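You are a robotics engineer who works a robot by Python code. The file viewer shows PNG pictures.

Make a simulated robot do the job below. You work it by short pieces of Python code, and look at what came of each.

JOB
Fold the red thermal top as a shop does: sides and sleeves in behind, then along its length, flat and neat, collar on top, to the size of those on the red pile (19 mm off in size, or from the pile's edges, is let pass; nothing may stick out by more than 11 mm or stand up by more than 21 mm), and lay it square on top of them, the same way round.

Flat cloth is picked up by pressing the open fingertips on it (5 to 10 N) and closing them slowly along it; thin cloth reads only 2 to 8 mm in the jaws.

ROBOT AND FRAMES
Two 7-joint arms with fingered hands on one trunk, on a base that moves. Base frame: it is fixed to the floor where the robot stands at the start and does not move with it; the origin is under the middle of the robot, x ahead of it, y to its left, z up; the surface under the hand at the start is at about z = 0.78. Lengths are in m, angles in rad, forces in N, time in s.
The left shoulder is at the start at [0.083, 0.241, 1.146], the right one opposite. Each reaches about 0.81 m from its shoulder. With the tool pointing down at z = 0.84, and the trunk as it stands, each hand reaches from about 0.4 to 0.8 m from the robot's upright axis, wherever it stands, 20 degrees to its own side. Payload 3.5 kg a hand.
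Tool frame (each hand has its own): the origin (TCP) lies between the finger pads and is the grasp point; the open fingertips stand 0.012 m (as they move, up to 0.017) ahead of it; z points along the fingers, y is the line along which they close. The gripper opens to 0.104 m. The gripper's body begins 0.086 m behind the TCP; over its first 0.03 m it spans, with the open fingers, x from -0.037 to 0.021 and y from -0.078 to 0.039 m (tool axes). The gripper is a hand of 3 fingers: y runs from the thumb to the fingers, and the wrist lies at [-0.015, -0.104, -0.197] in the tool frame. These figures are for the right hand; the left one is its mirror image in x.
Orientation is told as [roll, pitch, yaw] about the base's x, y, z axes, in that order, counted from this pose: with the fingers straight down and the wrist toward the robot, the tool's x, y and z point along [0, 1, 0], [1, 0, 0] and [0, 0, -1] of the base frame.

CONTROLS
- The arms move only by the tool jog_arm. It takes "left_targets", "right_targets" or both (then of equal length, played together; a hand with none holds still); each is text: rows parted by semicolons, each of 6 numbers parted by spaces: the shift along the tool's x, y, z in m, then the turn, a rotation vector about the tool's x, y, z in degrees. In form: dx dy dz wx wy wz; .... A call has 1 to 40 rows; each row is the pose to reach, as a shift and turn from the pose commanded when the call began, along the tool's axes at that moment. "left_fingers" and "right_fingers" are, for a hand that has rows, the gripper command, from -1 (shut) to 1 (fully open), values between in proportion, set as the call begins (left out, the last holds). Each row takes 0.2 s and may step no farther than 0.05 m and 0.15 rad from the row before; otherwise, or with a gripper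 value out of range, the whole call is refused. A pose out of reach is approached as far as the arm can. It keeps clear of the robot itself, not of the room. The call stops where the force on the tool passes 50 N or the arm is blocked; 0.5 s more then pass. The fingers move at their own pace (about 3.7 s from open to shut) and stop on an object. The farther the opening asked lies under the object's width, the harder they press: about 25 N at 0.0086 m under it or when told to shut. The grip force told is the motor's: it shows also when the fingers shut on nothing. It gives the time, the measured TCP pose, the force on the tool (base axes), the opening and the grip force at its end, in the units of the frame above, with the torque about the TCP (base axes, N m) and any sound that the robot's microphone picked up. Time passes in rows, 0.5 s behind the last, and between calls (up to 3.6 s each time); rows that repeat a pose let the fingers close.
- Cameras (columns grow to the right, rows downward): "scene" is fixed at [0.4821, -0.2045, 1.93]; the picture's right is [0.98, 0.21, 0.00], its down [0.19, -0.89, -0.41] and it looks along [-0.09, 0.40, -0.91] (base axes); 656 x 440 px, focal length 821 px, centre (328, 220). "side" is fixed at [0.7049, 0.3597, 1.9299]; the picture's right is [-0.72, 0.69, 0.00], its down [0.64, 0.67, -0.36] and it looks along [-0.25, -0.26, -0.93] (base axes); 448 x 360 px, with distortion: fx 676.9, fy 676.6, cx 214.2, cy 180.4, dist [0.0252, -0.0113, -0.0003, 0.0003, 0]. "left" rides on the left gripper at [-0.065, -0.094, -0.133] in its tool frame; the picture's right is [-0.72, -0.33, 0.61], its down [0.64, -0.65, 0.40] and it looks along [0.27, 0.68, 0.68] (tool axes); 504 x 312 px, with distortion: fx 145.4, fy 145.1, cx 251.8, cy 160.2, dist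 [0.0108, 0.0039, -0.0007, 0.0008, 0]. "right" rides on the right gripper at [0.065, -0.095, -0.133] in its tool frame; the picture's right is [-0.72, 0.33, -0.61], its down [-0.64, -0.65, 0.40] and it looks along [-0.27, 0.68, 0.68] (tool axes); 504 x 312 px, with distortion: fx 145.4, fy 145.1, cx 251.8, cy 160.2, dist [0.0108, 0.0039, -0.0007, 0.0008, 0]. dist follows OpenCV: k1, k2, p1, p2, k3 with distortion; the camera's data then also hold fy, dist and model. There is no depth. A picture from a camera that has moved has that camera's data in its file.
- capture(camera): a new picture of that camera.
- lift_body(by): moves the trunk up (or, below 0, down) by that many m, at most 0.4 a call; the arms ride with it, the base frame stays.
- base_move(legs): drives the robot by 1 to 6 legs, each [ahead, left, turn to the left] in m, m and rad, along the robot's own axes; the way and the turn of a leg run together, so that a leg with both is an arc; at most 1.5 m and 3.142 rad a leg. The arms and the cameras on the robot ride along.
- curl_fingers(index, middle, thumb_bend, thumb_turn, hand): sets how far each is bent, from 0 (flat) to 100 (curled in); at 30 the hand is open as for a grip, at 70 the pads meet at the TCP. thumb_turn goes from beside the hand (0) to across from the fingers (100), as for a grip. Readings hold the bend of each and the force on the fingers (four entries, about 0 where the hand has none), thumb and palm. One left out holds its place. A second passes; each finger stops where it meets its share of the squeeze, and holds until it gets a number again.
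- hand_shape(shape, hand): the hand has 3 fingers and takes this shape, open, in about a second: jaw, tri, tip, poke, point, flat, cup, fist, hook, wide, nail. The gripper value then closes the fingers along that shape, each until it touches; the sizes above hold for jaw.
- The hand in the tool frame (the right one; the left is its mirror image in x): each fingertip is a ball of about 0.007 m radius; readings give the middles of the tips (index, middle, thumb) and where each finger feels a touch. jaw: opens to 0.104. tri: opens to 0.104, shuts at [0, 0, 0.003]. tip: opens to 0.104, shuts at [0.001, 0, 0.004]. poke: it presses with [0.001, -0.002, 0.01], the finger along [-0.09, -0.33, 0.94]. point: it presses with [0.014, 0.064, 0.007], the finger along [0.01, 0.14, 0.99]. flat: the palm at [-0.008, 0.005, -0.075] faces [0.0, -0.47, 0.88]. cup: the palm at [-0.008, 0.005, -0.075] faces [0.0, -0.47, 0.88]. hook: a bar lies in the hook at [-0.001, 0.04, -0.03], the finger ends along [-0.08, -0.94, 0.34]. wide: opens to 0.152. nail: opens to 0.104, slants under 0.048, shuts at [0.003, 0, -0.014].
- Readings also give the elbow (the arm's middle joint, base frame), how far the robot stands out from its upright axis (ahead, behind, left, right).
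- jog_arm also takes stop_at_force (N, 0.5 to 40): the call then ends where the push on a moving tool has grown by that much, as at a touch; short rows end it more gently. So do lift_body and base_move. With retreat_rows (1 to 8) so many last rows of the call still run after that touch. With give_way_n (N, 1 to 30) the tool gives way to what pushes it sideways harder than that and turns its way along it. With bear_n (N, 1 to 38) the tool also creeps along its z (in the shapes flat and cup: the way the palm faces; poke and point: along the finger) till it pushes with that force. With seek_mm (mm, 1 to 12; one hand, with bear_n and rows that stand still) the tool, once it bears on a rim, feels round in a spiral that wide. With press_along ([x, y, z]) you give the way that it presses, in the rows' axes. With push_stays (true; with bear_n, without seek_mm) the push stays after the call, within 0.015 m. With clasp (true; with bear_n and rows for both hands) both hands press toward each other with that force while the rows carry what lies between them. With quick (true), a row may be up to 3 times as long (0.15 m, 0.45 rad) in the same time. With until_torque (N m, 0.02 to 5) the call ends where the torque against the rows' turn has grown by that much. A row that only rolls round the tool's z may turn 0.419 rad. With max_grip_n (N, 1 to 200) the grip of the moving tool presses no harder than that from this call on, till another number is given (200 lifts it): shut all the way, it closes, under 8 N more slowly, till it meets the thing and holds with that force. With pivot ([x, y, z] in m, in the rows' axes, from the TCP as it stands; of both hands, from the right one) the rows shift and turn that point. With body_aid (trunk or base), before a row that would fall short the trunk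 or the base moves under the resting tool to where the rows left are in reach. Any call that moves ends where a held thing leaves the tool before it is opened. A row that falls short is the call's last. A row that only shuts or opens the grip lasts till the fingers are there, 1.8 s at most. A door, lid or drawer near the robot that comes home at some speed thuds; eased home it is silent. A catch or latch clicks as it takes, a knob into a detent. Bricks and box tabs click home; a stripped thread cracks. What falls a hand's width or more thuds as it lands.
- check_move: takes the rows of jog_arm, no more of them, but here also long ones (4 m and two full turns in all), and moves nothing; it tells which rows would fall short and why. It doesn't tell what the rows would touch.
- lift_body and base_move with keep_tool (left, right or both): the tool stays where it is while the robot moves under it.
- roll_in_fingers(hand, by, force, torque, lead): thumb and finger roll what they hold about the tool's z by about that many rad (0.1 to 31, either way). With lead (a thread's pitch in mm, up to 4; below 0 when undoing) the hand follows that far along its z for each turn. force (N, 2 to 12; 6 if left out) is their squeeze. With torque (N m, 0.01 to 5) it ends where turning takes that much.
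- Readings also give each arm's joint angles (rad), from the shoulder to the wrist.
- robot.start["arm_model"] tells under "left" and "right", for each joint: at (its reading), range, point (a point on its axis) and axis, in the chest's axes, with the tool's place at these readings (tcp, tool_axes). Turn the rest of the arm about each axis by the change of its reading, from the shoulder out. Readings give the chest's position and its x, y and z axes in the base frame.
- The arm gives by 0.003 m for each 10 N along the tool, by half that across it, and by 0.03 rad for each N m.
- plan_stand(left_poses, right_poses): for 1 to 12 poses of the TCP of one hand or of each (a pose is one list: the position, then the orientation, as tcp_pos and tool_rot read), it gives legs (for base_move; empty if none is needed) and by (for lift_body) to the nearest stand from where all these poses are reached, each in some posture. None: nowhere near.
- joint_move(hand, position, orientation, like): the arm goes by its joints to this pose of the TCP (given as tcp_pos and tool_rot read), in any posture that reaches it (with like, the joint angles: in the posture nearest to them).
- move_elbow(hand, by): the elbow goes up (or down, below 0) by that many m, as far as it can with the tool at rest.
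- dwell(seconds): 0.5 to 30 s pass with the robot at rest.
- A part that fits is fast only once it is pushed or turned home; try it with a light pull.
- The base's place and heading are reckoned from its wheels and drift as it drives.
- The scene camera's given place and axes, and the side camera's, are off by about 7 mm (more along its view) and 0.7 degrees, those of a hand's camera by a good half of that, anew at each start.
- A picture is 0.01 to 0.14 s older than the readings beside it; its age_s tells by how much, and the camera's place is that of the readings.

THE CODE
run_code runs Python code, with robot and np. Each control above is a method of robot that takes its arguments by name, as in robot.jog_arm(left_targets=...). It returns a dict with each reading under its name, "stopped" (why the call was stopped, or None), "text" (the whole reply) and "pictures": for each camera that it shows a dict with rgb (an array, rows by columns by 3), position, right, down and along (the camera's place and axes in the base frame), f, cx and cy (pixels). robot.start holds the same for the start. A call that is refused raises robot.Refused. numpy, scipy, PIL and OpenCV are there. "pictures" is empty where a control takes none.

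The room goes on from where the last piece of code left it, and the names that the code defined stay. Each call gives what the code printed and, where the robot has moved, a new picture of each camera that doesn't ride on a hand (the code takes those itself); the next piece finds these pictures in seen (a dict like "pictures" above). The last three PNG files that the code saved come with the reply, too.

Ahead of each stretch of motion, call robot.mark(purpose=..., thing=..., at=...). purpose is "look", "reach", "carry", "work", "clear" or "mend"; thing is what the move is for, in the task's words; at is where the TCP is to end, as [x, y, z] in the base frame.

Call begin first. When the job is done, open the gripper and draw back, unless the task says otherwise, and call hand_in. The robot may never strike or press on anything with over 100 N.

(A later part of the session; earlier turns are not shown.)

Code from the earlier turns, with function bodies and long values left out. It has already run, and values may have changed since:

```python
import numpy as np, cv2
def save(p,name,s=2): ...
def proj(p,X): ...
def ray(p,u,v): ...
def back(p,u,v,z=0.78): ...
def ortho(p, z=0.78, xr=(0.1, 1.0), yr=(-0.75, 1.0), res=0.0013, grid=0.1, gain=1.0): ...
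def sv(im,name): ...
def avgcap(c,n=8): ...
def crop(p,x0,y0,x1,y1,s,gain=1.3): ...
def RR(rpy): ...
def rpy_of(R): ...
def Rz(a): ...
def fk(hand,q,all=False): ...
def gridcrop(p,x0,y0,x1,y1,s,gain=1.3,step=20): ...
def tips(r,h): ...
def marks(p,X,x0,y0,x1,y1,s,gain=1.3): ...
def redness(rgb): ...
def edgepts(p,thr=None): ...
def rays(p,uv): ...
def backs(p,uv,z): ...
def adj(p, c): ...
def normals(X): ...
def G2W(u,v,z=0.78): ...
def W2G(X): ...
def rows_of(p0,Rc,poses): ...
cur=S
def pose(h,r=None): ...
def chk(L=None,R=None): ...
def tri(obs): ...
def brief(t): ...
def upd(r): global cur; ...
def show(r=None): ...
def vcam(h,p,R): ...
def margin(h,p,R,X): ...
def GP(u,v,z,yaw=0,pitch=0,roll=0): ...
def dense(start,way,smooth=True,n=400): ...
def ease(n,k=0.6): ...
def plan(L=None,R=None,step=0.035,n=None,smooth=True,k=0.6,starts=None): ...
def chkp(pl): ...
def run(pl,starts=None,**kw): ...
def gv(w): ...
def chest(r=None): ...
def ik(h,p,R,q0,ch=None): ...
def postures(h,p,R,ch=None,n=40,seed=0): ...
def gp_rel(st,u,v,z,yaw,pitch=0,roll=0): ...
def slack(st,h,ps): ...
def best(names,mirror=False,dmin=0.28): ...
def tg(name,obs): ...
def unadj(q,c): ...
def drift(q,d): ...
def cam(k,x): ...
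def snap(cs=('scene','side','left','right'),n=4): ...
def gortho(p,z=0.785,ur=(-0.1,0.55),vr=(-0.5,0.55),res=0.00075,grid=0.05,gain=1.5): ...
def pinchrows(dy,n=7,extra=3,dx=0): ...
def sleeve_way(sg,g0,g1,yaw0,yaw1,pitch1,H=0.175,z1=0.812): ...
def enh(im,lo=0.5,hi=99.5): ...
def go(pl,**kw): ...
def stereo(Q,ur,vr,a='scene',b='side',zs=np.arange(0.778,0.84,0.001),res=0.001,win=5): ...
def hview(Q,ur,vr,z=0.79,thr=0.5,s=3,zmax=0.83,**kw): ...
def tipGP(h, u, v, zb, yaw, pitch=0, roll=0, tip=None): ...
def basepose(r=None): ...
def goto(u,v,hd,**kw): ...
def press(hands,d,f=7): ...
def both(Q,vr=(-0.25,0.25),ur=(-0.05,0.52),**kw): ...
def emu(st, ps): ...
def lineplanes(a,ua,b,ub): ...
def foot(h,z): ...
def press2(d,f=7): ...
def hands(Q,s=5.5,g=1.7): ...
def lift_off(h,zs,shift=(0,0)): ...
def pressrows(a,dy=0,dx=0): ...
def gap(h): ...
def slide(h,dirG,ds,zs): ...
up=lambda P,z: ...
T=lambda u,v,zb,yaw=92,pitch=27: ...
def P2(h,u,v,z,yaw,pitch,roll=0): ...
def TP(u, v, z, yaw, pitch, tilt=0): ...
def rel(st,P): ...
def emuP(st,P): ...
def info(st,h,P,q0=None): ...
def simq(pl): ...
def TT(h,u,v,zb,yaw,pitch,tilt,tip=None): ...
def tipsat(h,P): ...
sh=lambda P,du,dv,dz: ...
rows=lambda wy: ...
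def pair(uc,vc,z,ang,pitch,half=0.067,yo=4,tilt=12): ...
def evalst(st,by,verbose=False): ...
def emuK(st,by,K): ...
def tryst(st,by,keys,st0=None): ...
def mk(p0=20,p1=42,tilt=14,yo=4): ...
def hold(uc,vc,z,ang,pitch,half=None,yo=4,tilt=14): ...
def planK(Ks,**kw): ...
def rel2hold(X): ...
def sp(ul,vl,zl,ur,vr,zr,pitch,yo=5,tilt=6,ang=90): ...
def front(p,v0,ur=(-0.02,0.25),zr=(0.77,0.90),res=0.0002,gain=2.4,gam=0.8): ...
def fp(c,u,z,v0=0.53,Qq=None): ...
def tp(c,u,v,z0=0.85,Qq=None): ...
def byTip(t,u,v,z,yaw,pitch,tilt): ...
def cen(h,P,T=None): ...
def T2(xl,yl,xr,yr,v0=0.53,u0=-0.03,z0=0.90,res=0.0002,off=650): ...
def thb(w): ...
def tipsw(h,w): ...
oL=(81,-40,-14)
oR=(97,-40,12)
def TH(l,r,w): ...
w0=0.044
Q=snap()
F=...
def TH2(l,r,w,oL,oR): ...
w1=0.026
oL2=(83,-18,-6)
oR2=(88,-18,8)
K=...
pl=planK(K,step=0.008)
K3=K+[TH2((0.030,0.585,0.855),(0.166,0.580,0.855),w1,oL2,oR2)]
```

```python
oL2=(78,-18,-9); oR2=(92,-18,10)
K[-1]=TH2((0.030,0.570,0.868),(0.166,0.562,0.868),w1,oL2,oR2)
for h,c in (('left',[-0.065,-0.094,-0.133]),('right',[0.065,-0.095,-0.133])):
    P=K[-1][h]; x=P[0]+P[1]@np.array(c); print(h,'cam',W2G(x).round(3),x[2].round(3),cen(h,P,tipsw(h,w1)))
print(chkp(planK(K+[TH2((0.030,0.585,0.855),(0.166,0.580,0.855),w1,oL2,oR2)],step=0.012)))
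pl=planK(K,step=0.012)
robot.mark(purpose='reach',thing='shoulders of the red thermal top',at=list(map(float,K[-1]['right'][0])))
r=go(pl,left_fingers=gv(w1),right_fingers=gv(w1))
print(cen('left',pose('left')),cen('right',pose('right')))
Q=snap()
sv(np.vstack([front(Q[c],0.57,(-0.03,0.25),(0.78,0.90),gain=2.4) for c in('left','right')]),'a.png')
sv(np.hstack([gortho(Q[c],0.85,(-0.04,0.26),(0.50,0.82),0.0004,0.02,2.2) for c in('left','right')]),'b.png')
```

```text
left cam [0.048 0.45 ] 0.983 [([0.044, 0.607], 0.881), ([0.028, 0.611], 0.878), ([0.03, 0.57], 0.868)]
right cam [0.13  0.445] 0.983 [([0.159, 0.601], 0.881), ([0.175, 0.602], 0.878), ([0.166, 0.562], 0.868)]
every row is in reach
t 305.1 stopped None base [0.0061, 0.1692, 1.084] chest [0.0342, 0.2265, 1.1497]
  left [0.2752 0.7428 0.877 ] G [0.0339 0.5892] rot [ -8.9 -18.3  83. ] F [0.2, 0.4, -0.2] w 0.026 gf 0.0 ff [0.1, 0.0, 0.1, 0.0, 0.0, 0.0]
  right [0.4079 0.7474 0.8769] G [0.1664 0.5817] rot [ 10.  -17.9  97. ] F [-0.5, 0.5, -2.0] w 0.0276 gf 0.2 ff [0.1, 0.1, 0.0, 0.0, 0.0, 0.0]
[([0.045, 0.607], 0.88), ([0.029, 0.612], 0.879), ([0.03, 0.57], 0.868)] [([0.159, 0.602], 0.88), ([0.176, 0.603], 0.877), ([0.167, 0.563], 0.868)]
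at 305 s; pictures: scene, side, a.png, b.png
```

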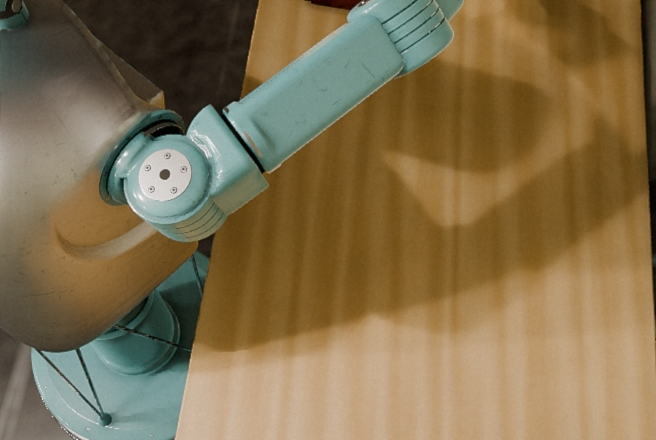

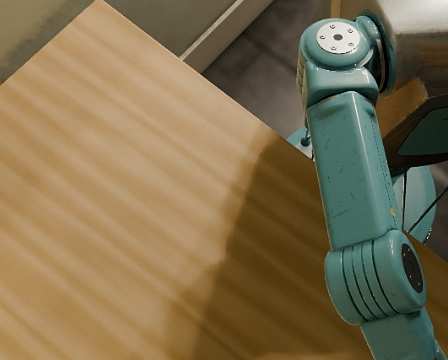

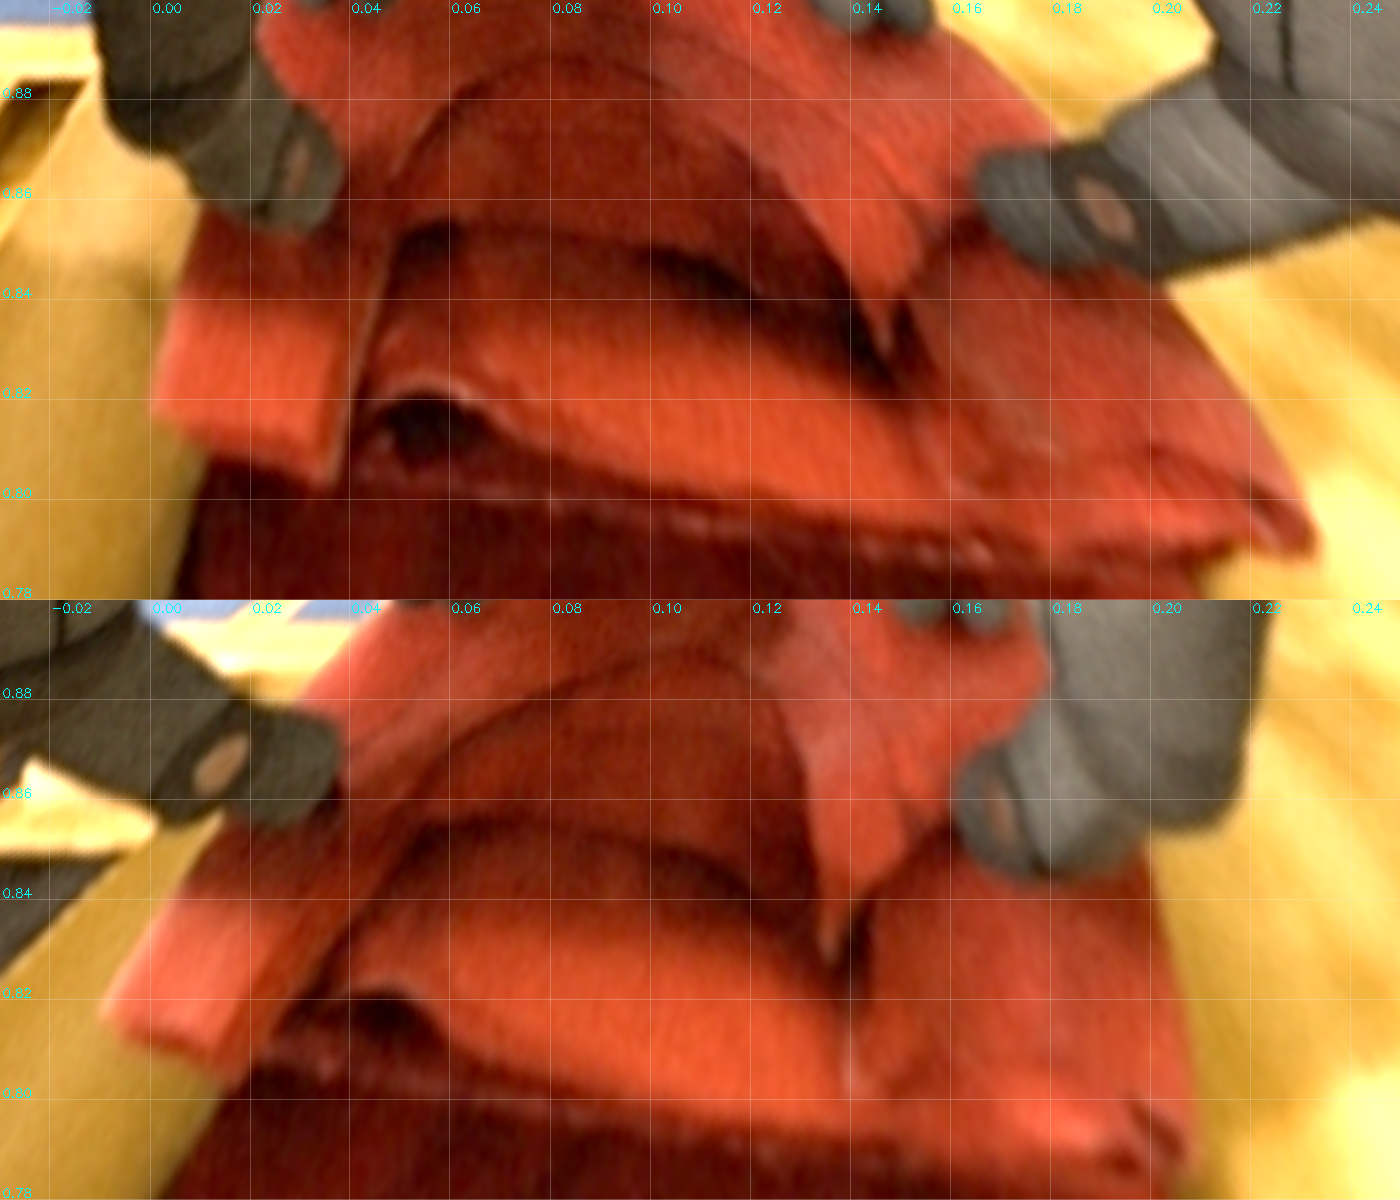

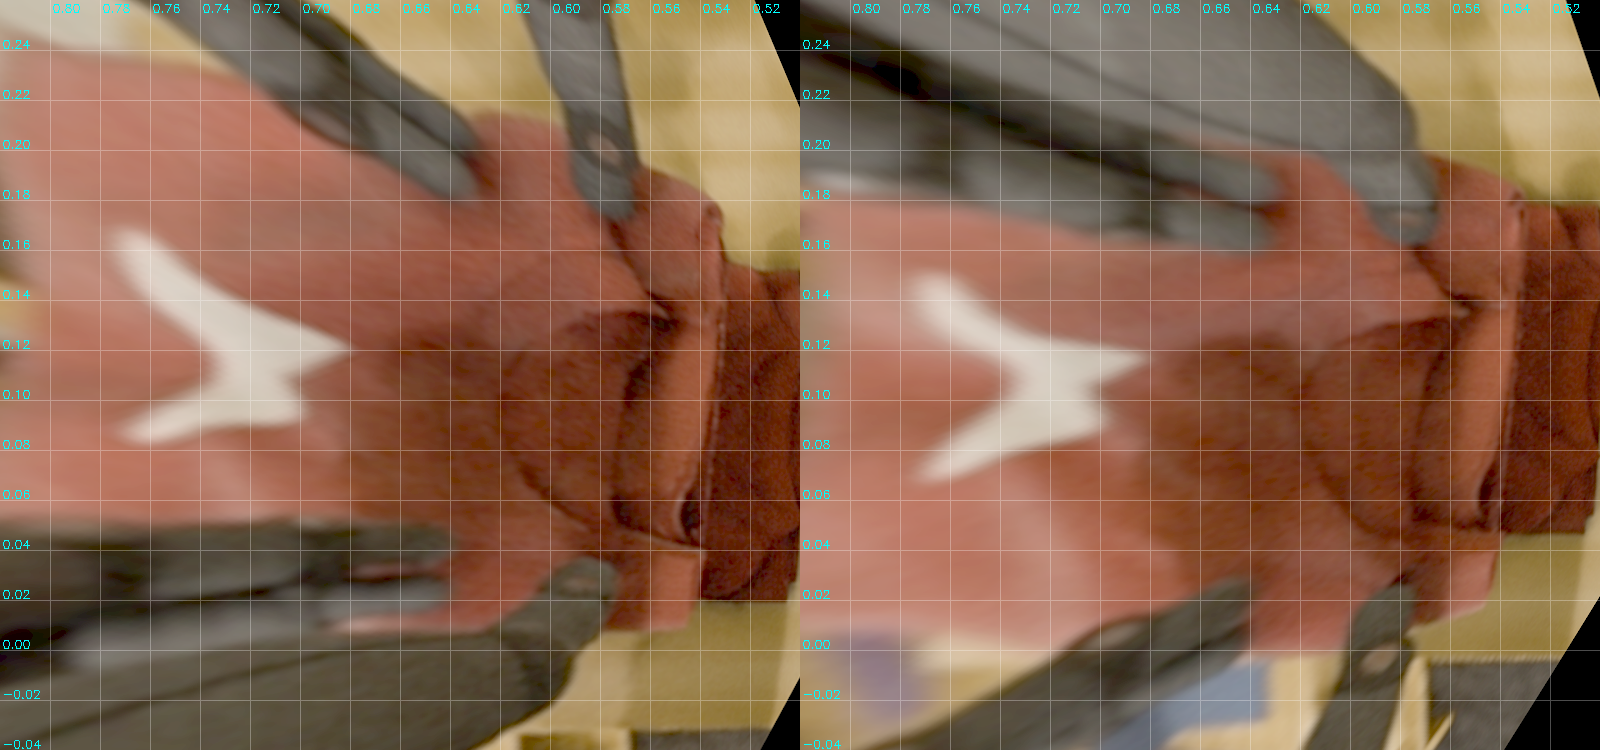

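```python
F={'our L':(152,408,102,1015),'Lflap':(330,482,235,1085),'our R':(1318,545,1190,1150),'R collar':(886,355,830,962),'hem arch':(425,390,378,985),'neck back L':(440,222,455,818),'neck front':(580,58,680,648),'R sh mid':(965,215,945,822),'Rflap':(950,490,850,1090)}
for k,v in F.items(): print(k,T2(*v,v0=0.57,off=600))
def T3(xl,yl,xr,yr,z0=0.85,u1=0.26,v1=0.82,res=0.0004,off=800,Qq=None):
    Qq=Qq or Q
    X,e=tri([tp('left',u1-yl*res,v1-xl*res,z0,Qq),tp('right',u1-yr*res,v1-(xr-off)*res,z0,Qq)])
    return W2G(X).round(4),X[2],np.abs(e).max()
for k,v in {'print tip':(355,349,1152,358),'print2':(307,412,1108,425),'wingR':(115,233,918,278),'wingL':(120,437,918,477)}.items(): print(k,T3(*v))
sv(np.vstack([gridcrop(Q['left'],200,110,400,270,5,2.6),gridcrop(Q['right'],104,110,304,270,5,2.6)]),'b.png')
```

```text
our L (array([0.0052, 0.5575]), np.float64(0.8346), np.float64(0.2))
Lflap (array([0.0383, 0.5474]), np.float64(0.8366), np.float64(0.1))
our R (array([0.1891, 0.5403]), np.float64(0.8375), np.float64(0.1))
R collar (array([0.1354, 0.5549]), np.float64(0.8475), np.float64(0.2))
hem arch (array([0.0544, 0.5574]), np.float64(0.8391), np.float64(0.3))
neck back L (array([0.0583, 0.5744]), np.float64(0.8514), np.float64(0.2))
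neck front (array([0.0977, 0.6092]), np.float64(0.8592), np.float64(0.5))
R sh mid (array([0.1575, 0.5636]), np.float64(0.8629), np.float64(0.3))
Rflap (array([0.1383, 0.546 ]), np.float64(0.8377), np.float64(0.2))
print tip (array([0.1174, 0.6686]), np.float64(0.8558), np.float64(0.1))
print2 (array([0.0925, 0.6821]), np.float64(0.858), np.float64(0.0))
wingR (array([0.1457, 0.7151]), np.float64(0.8739), np.float64(0.1))
wingL (array([0.0793, 0.7198]), np.float64(0.8717), np.float64(0.1))
at 305 s; pictures: b.png
```

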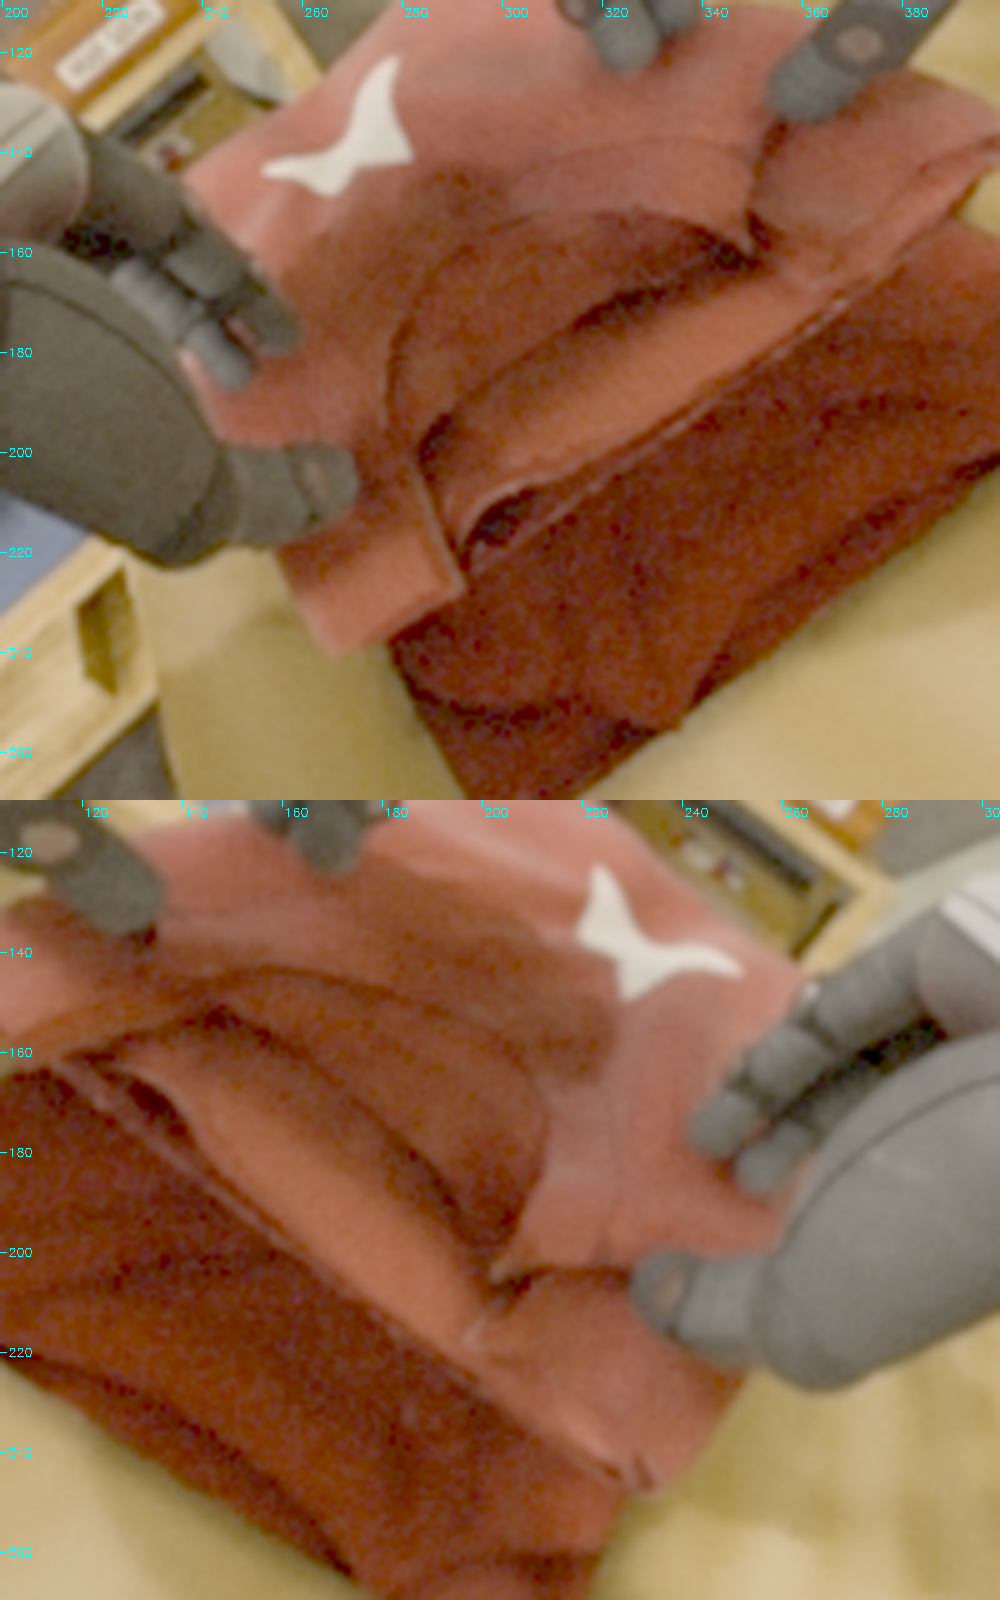

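```python
oL3=(78,-10,-7); oR3=(92,-14,8)
K=[TH2((0.031,0.575,0.865),(0.166,0.5575,0.866),w1,(78,-14,-8),(92,-16,9)),TH2((0.031,0.577,0.8535),(0.166,0.5585,0.8555),w1,oL3,oR3)]
pl=planK(K,step=0.007)
print(len(pl['left']),chkp(pl))
robot.mark(purpose='reach',thing='shoulders of the red thermal top',at=list(map(float,K[-1]['right'][0])))
r=go(pl)
print(cen('left',pose('left')),cen('right',pose('right')))
if r and not r['stopped']:
    r=upd(robot.jog_arm(left_targets=pinchrows(-0.012,n=5,extra=3),right_targets=pinchrows(-0.011,n=5,extra=3),left_fingers=-1,right_fingers=-1)); show()
    print(gap('left'),gap('right')); print(cen('left',pose('left')),cen('right',pose('right')))
Q=snap()
sv(np.vstack([front(Q[c],0.57,(-0.03,0.25),(0.78,0.90),gain=2.8) for c in('left','right')]),'a.png')
```

```text
7 every row is in reach
t 306.9 stopped None base [0.006, 0.1692, 1.084] chest [0.0339, 0.2262, 1.1505]
  left [0.2753 0.7507 0.8593] G [0.0347 0.597 ] rot [ -6.9 -10.1  83.3] F [0.2, 0.5, 0.4] w 0.026 gf 0.0 ff [0.0, 0.1, 0.0, 0.0, 0.0, 0.1]
  right [0.4066 0.7436 0.8626] G [0.1648 0.578 ] rot [  8.  -14.4  97.5] F [0.3, 0.2, -1.1] w 0.0276 gf 0.1 ff [0.1, 0.0, 0.0, 0.1, 0.1, 0.1]
[([0.045, 0.615], 0.859), ([0.029, 0.62], 0.858), ([0.031, 0.577], 0.853)] [([0.157, 0.599], 0.864), ([0.175, 0.6], 0.862), ([0.165, 0.559], 0.855)]
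t 309.0 stopped None base [0.006, 0.1692, 1.084] chest [0.0339, 0.2263, 1.1504]
  left [0.2741 0.7388 0.8574] G [0.0324 0.5853] rot [ -6.9 -10.1  83.3] F [0.0, 1.0, -0.2] w 0.0 gf 24.6 ff [0.1, 0.0, 0.1, 0.0, 0.1, 0.0]
  right [0.4083 0.7336 0.8599] G [0.1656 0.5679] rot [  8.  -14.4  97.5] F [-0.8, -0.3, -1.7] w 0.0 gf 22.2 ff [0.1, 0.0, 0.0, 0.1, 0.0, 0.0]
left_mean force [0.26, 0.77, -0.01]
right_mean force [-0.63, -0.29, -1.67]
[0.0081 0.01  ] [0.0114 0.013 ]
[([0.04, 0.586], 0.854), ([0.023, 0.587], 0.852), ([0.032, 0.584], 0.855)] [([0.159, 0.571], 0.858), ([0.175, 0.57], 0.854), ([0.165, 0.563], 0.854)]
at 311 s; pictures: scene, side, a.png
```

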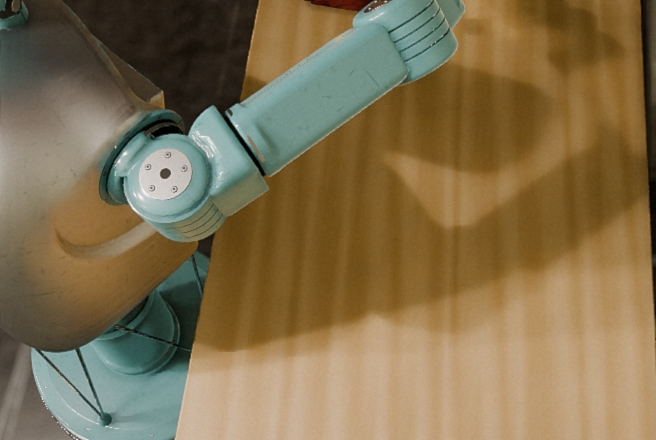

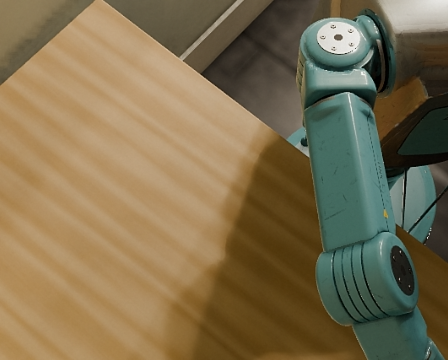

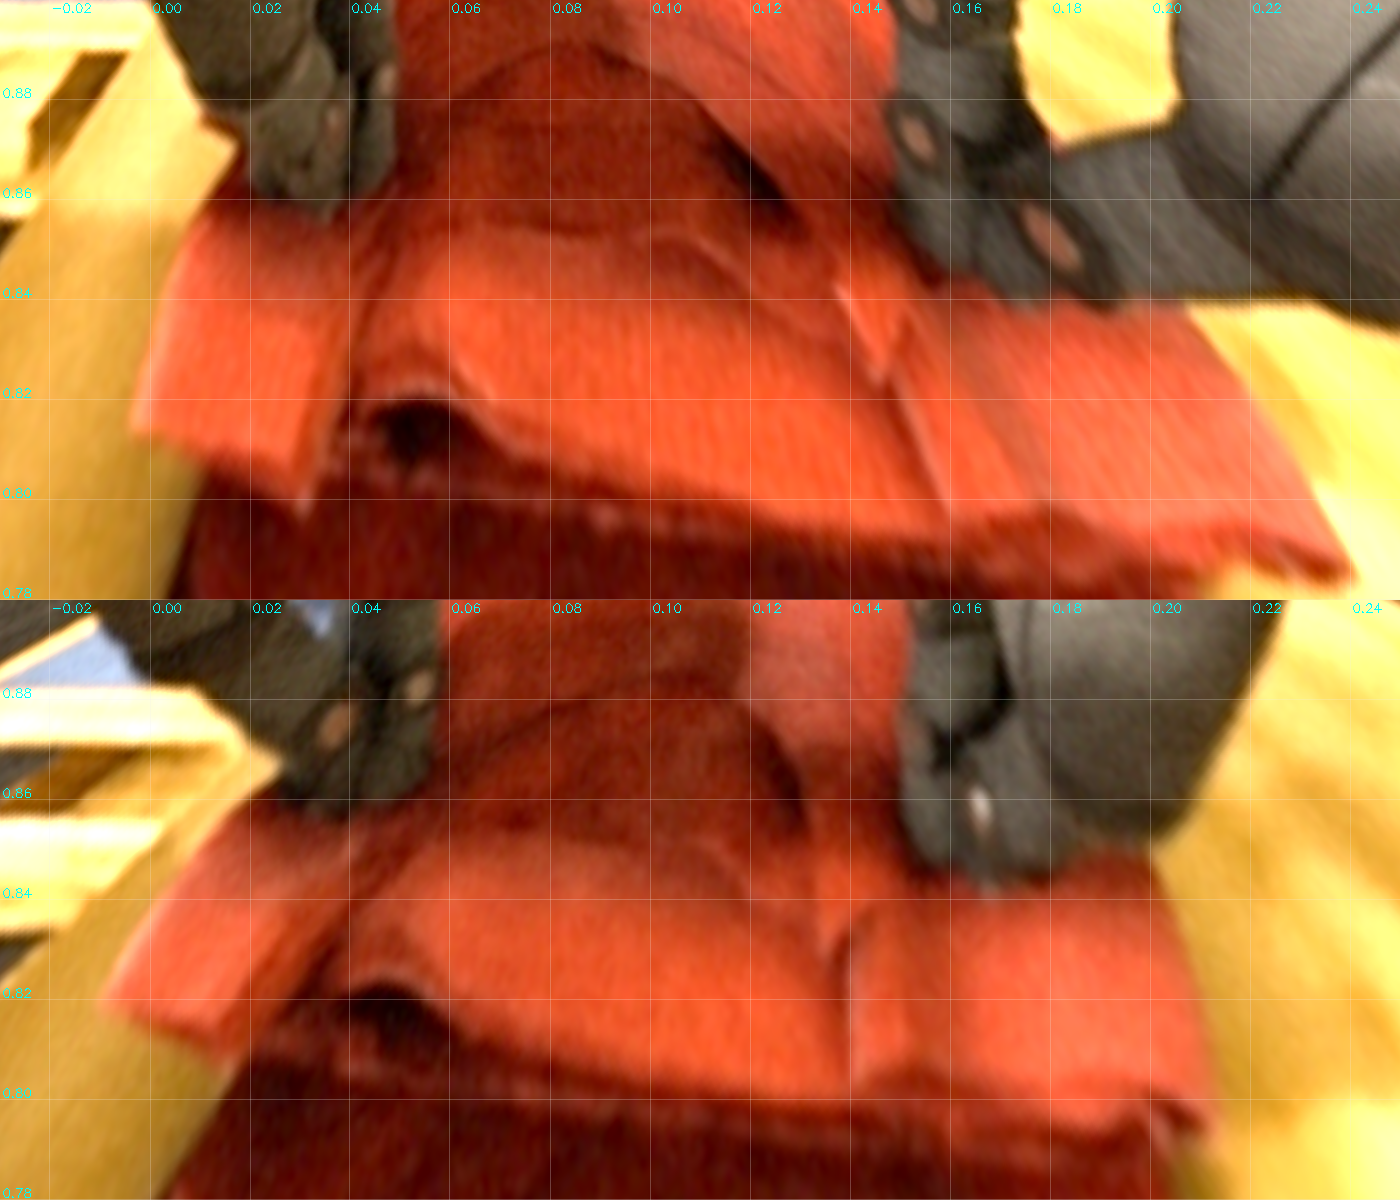

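```python
r=robot.capture(camera='right')
print([k for k in r.keys()][:60])
if 'right_fingertips' in r:
    for h in('left','right'):
        t=np.array(r[h+'_fingertips']); print(h,np.linalg.norm(t[:2]-t[2],axis=1).round(4),r[h+'_grip_width'],r[h+'_grip_force'])
sv(np.vstack([gridcrop(Q['left'],215,120,385,250,6,3.0),gridcrop(Q['right'],119,120,289,250,6,3.0)]),'b.png')
sv(np.hstack([gortho(Q[c],0.85,(-0.04,0.26),(0.50,0.82),0.0004,0.02,2.4) for c in('left','right')]),'a.png')
```

```text
['stopped', 'text', 'taken', 'pictures']
at 313 s; pictures: b.png, a.png
```

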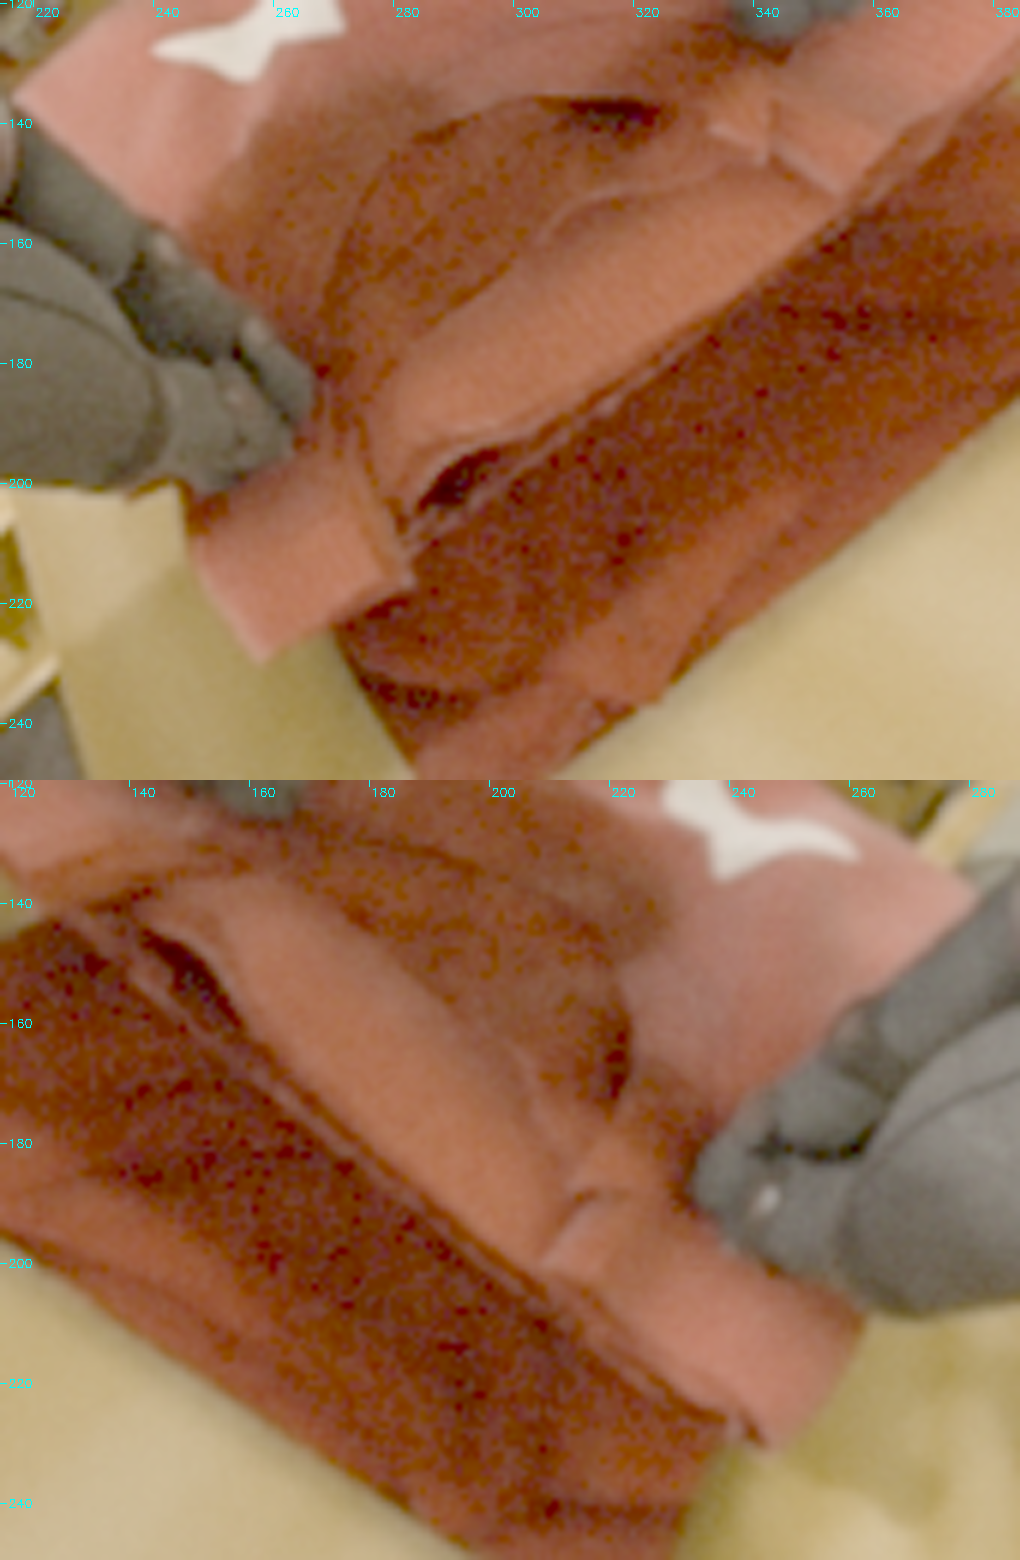

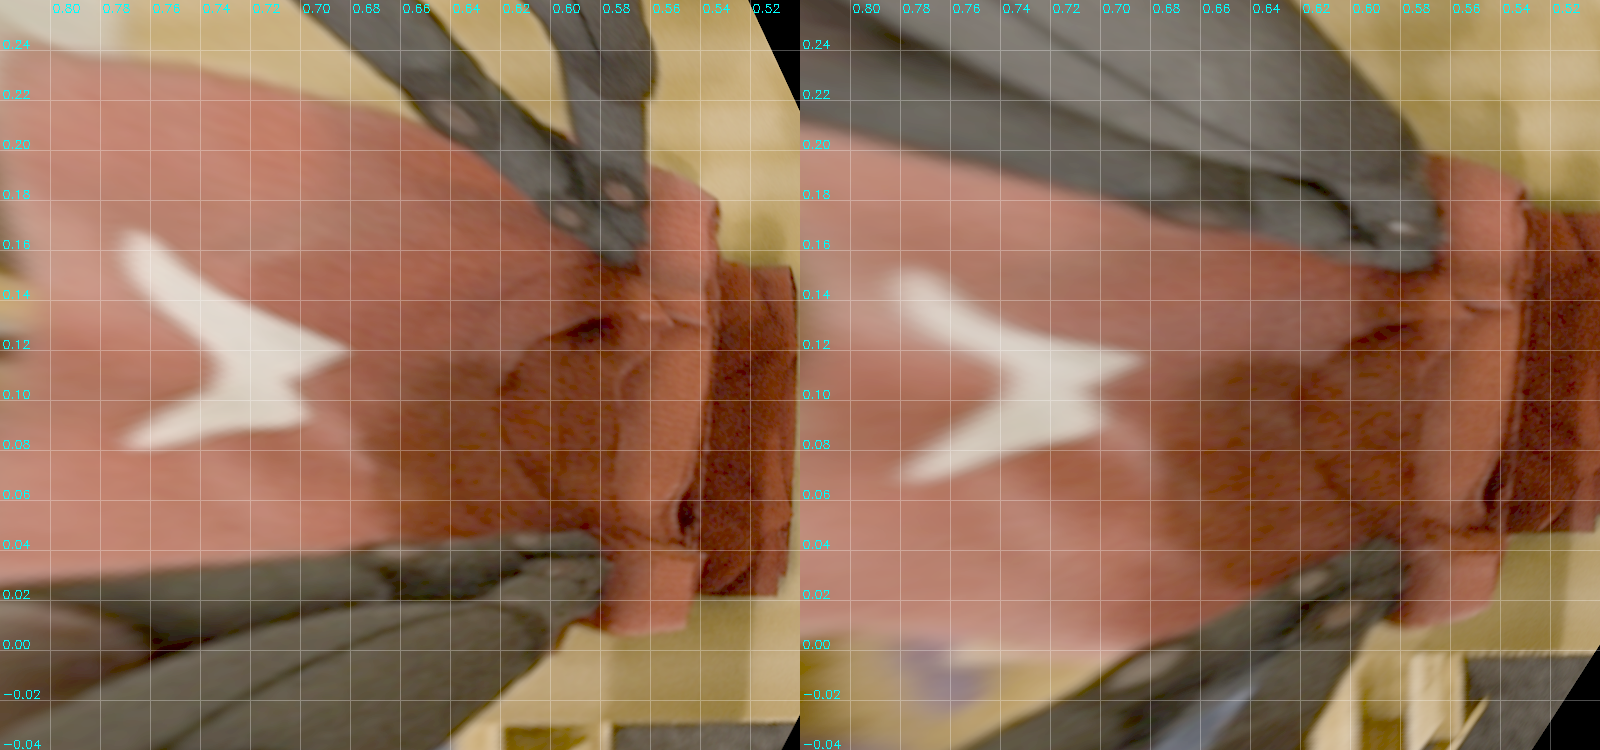

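```python
w2=0.028
def PP(zl,zr,dvl=0,dvr=0): return {'left':TP(0.032,0.614+dvl,zl,72,-1,-3),'right':TP(0.166,0.598+dvr,zr,90,-3,3)}
PL,PR=pose('left'),pose('right')
K=[{'left':sh(PL,0,0.001,0.014),'right':sh(PR,0,0.001,0.018)},PP(0.879,0.882,-0.003,-0.003),PP(0.857,0.858)]
pl=planK(K,step=0.010)
print(len(pl['left']),chkp(pl), chkp(planK(K+[PP(0.845,0.845)],step=0.012)))
for h,c in (('left',[-0.065,-0.094,-0.133]),('right',[0.065,-0.095,-0.133])):
    P=K[-1][h]; x=P[0]+P[1]@np.array(c); print(h,'cam',W2G(x).round(3),x[2].round(3),cen(h,P,tipsw(h,w2)))
print(cur['right_elbow'] if 'right_elbow' in cur else [k for k in cur])
```

```text
11 every row is in reach every row is in reach
left cam [0.057 0.504] 0.992 [([0.044, 0.632], 0.854), ([0.028, 0.637], 0.853), ([0.025, 0.593], 0.854)]
right cam [0.108 0.496] 0.989 [([0.16, 0.619], 0.856), ([0.177, 0.619], 0.855), ([0.166, 0.576], 0.854)]
[0.454, 0.359, 1.177]
at 315 s; pictures: scene, side
```

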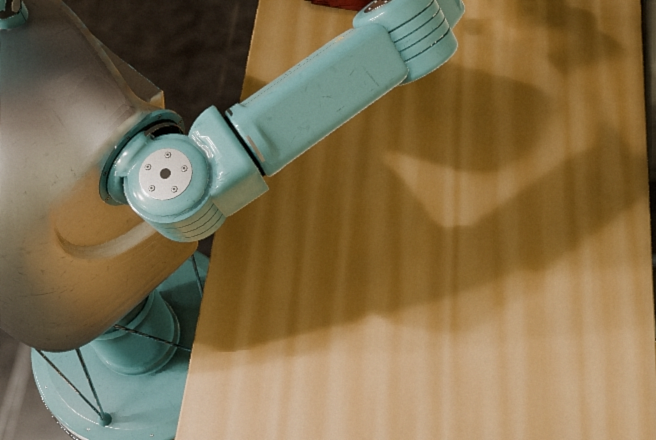

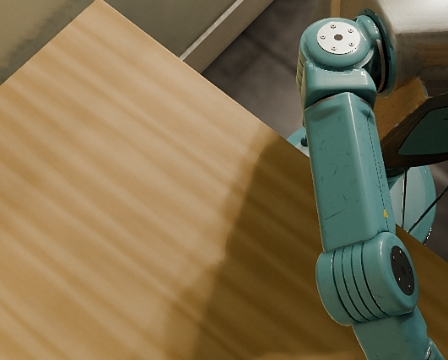

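```python
def PP(zl,zr,dvl=0,dvr=0): return {'left':TP(0.033,0.613+dvl,zl,66,-1,-4),'right':TP(0.165,0.598+dvr,zr,95,-3,4)}
K=[{'left':sh(PL,0,0.001,0.014),'right':sh(PR,0,0.001,0.018)},PP(0.879,0.882,-0.003,-0.003),PP(0.858,0.859)]
pl=planK(K,step=0.010)
c2=chkp(planK(K+[PP(0.845,0.845)],step=0.012)); print(len(pl['left']),c2)
for h,c in (('left',[-0.065,-0.094,-0.133]),('right',[0.065,-0.095,-0.133])):
    P=K[-1][h]; x=P[0]+P[1]@np.array(c); print(h,'cam',W2G(x).round(3),x[2].round(3),cen(h,P,tipsw(h,w2)))
if c2=='every row is in reach':
    robot.mark(purpose='reach',thing='shoulders of the red thermal top',at=list(map(float,K[-1]['right'][0])))
    r=go(pl,left_fingers=gv(w2),right_fingers=gv(w2))
    if r and not r['stopped']:
        z6='; '.join(['0 0 0 0 0 0']*6)
        r=upd(robot.jog_arm(left_targets=z6,right_targets=z6,bear_n=5)); show()
    print(cen('left',pose('left')),cen('right',pose('right')))
    Q=snap()
    sv(np.hstack([gortho(Q[c],0.85,(-0.04,0.26),(0.50,0.82),0.0004,0.02,2.4) for c in('left','right')]),'a.png')
```

```text
12 every row is in reach
left cam [0.045 0.502] 0.994 [([0.047, 0.63], 0.855), ([0.032, 0.637], 0.854), ([0.024, 0.593], 0.855)]
right cam [0.119 0.491] 0.991 [([0.157, 0.619], 0.857), ([0.174, 0.62], 0.855), ([0.167, 0.576], 0.855)]
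t 319.9 stopped None base [0.006, 0.1692, 1.084] chest [0.0337, 0.226, 1.1509]
  left [0.272  0.7668 0.8584] G [0.0329 0.6134] rot [-4.  -1.1 71.3] F [-0.1, 0.3, 1.8] w 0.0285 gf 0.0 ff [0.0, 0.0, 0.1, 0.1, 0.0, 0.0]
  right [0.4052 0.7629 0.8596] G [0.1652 0.5974] rot [  4.   -2.9 100.2] F [0.1, 0.7, 0.1] w 0.0279 gf 0.1 ff [0.1, 0.0, 0.0, 0.0, 0.0, 0.0]
t 321.4 stopped None base [0.0061, 0.1692, 1.084] chest [0.0335, 0.2253, 1.151]
  left [0.272  0.7662 0.8566] G [0.0328 0.6128] rot [-4.  -1.2 71.4] F [-0.3, 0.9, 4.4] w 0.0264 gf 0.0 ff [0.0, 0.0, 0.0, 0.1, 0.1, 0.0]
  right [0.4047 0.7638 0.8558] G [0.1648 0.5983] rot [  3.9  -3.2 100.1] F [0.7, -1.0, 4.9] w 0.027 gf 0.0 ff [0.0, 0.1, 0.0, 0.1, 0.1, 0.0]
left_mean force [-0.32, 0.75, 3.18]
right_mean force [0.15, -0.59, 2.56]
[([0.048, 0.63], 0.852), ([0.032, 0.636], 0.852), ([0.024, 0.592], 0.853)] [([0.157, 0.617], 0.854), ([0.174, 0.62], 0.853), ([0.166, 0.577], 0.852)]
at 321 s; pictures: scene, side, a.png
```

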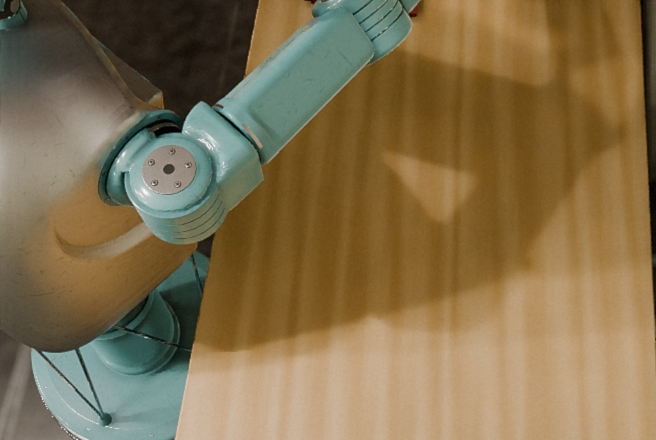

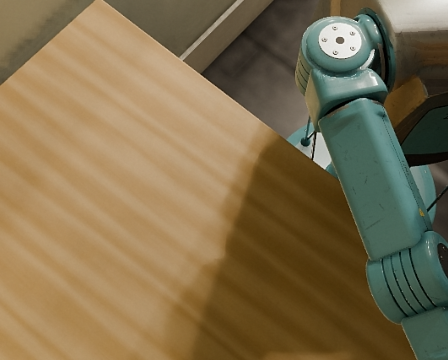

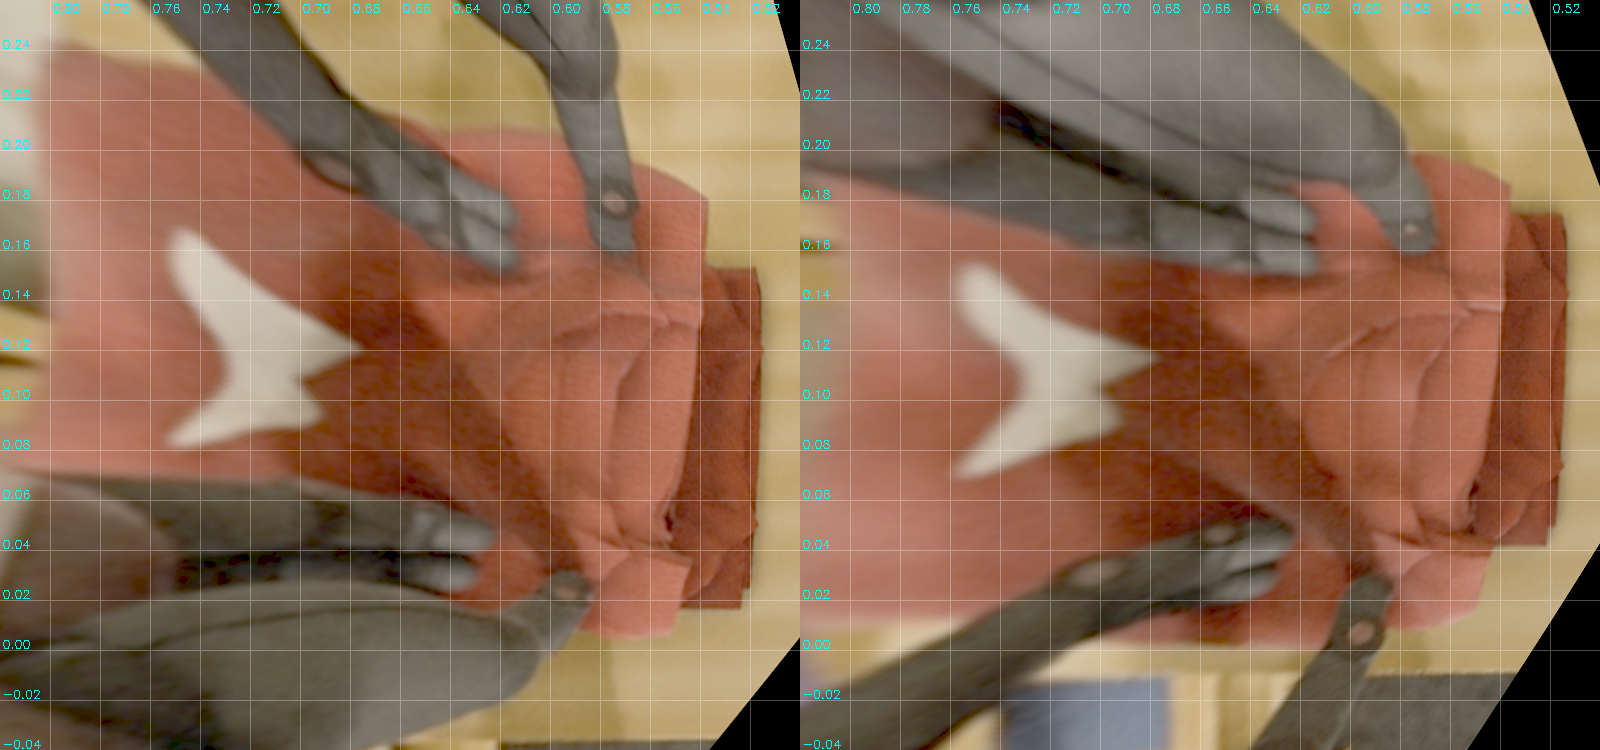

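```python
z8='; '.join(['0 0 0 0 0 0']*4)
r=upd(robot.jog_arm(left_targets='; '.join(['0 0 0 0 0 0']*3),right_targets='; '.join(['0 0 0 0 0 0']*3),bear_n=7)); 
z8='; '.join(['0 0 0 0 0 0']*8)
r=upd(robot.jog_arm(left_targets=z8,right_targets=z8,bear_n=7,left_fingers=-1,right_fingers=-1)); show()
print(gap('left'),gap('right')); print(cen('left',pose('left')),cen('right',pose('right')))
Q=snap()
sv(np.hstack([gortho(Q[c],0.85,(-0.04,0.26),(0.50,0.82),0.0004,0.02,2.4) for c in('left','right')]),'a.png')
```

```text
t 325.9 stopped None base [0.006, 0.1692, 1.084] chest [0.0331, 0.2251, 1.151]
  left [0.2726 0.7661 0.8532] G [0.0334 0.6126] rot [-4.  -1.  71.4] F [0.9, 0.6, 6.4] w 0.0 gf 24.6 ff [0.0, 0.0, 0.1, 0.1, 0.0, 0.0]
  right [0.4032 0.7638 0.8492] G [0.1633 0.5984] rot [  4.   -3.1 100.2] F [-1.6, 0.0, 4.7] w 0.0 gf 24.6 ff [0.0, 0.1, 0.0, 0.0, 0.0, 0.1]
left_mean force [0.47, 1.13, 6.11]
right_mean force [0.11, 1.39, 4.47]
[0.0083 0.0157] [0.0205 0.0277]
[([0.042, 0.62], 0.85), ([0.021, 0.609], 0.854), ([0.035, 0.616], 0.852)] [([0.16, 0.596], 0.85), ([0.174, 0.59], 0.85), ([0.166, 0.616], 0.854)]
at 327 s; pictures: scene, side, a.png
```

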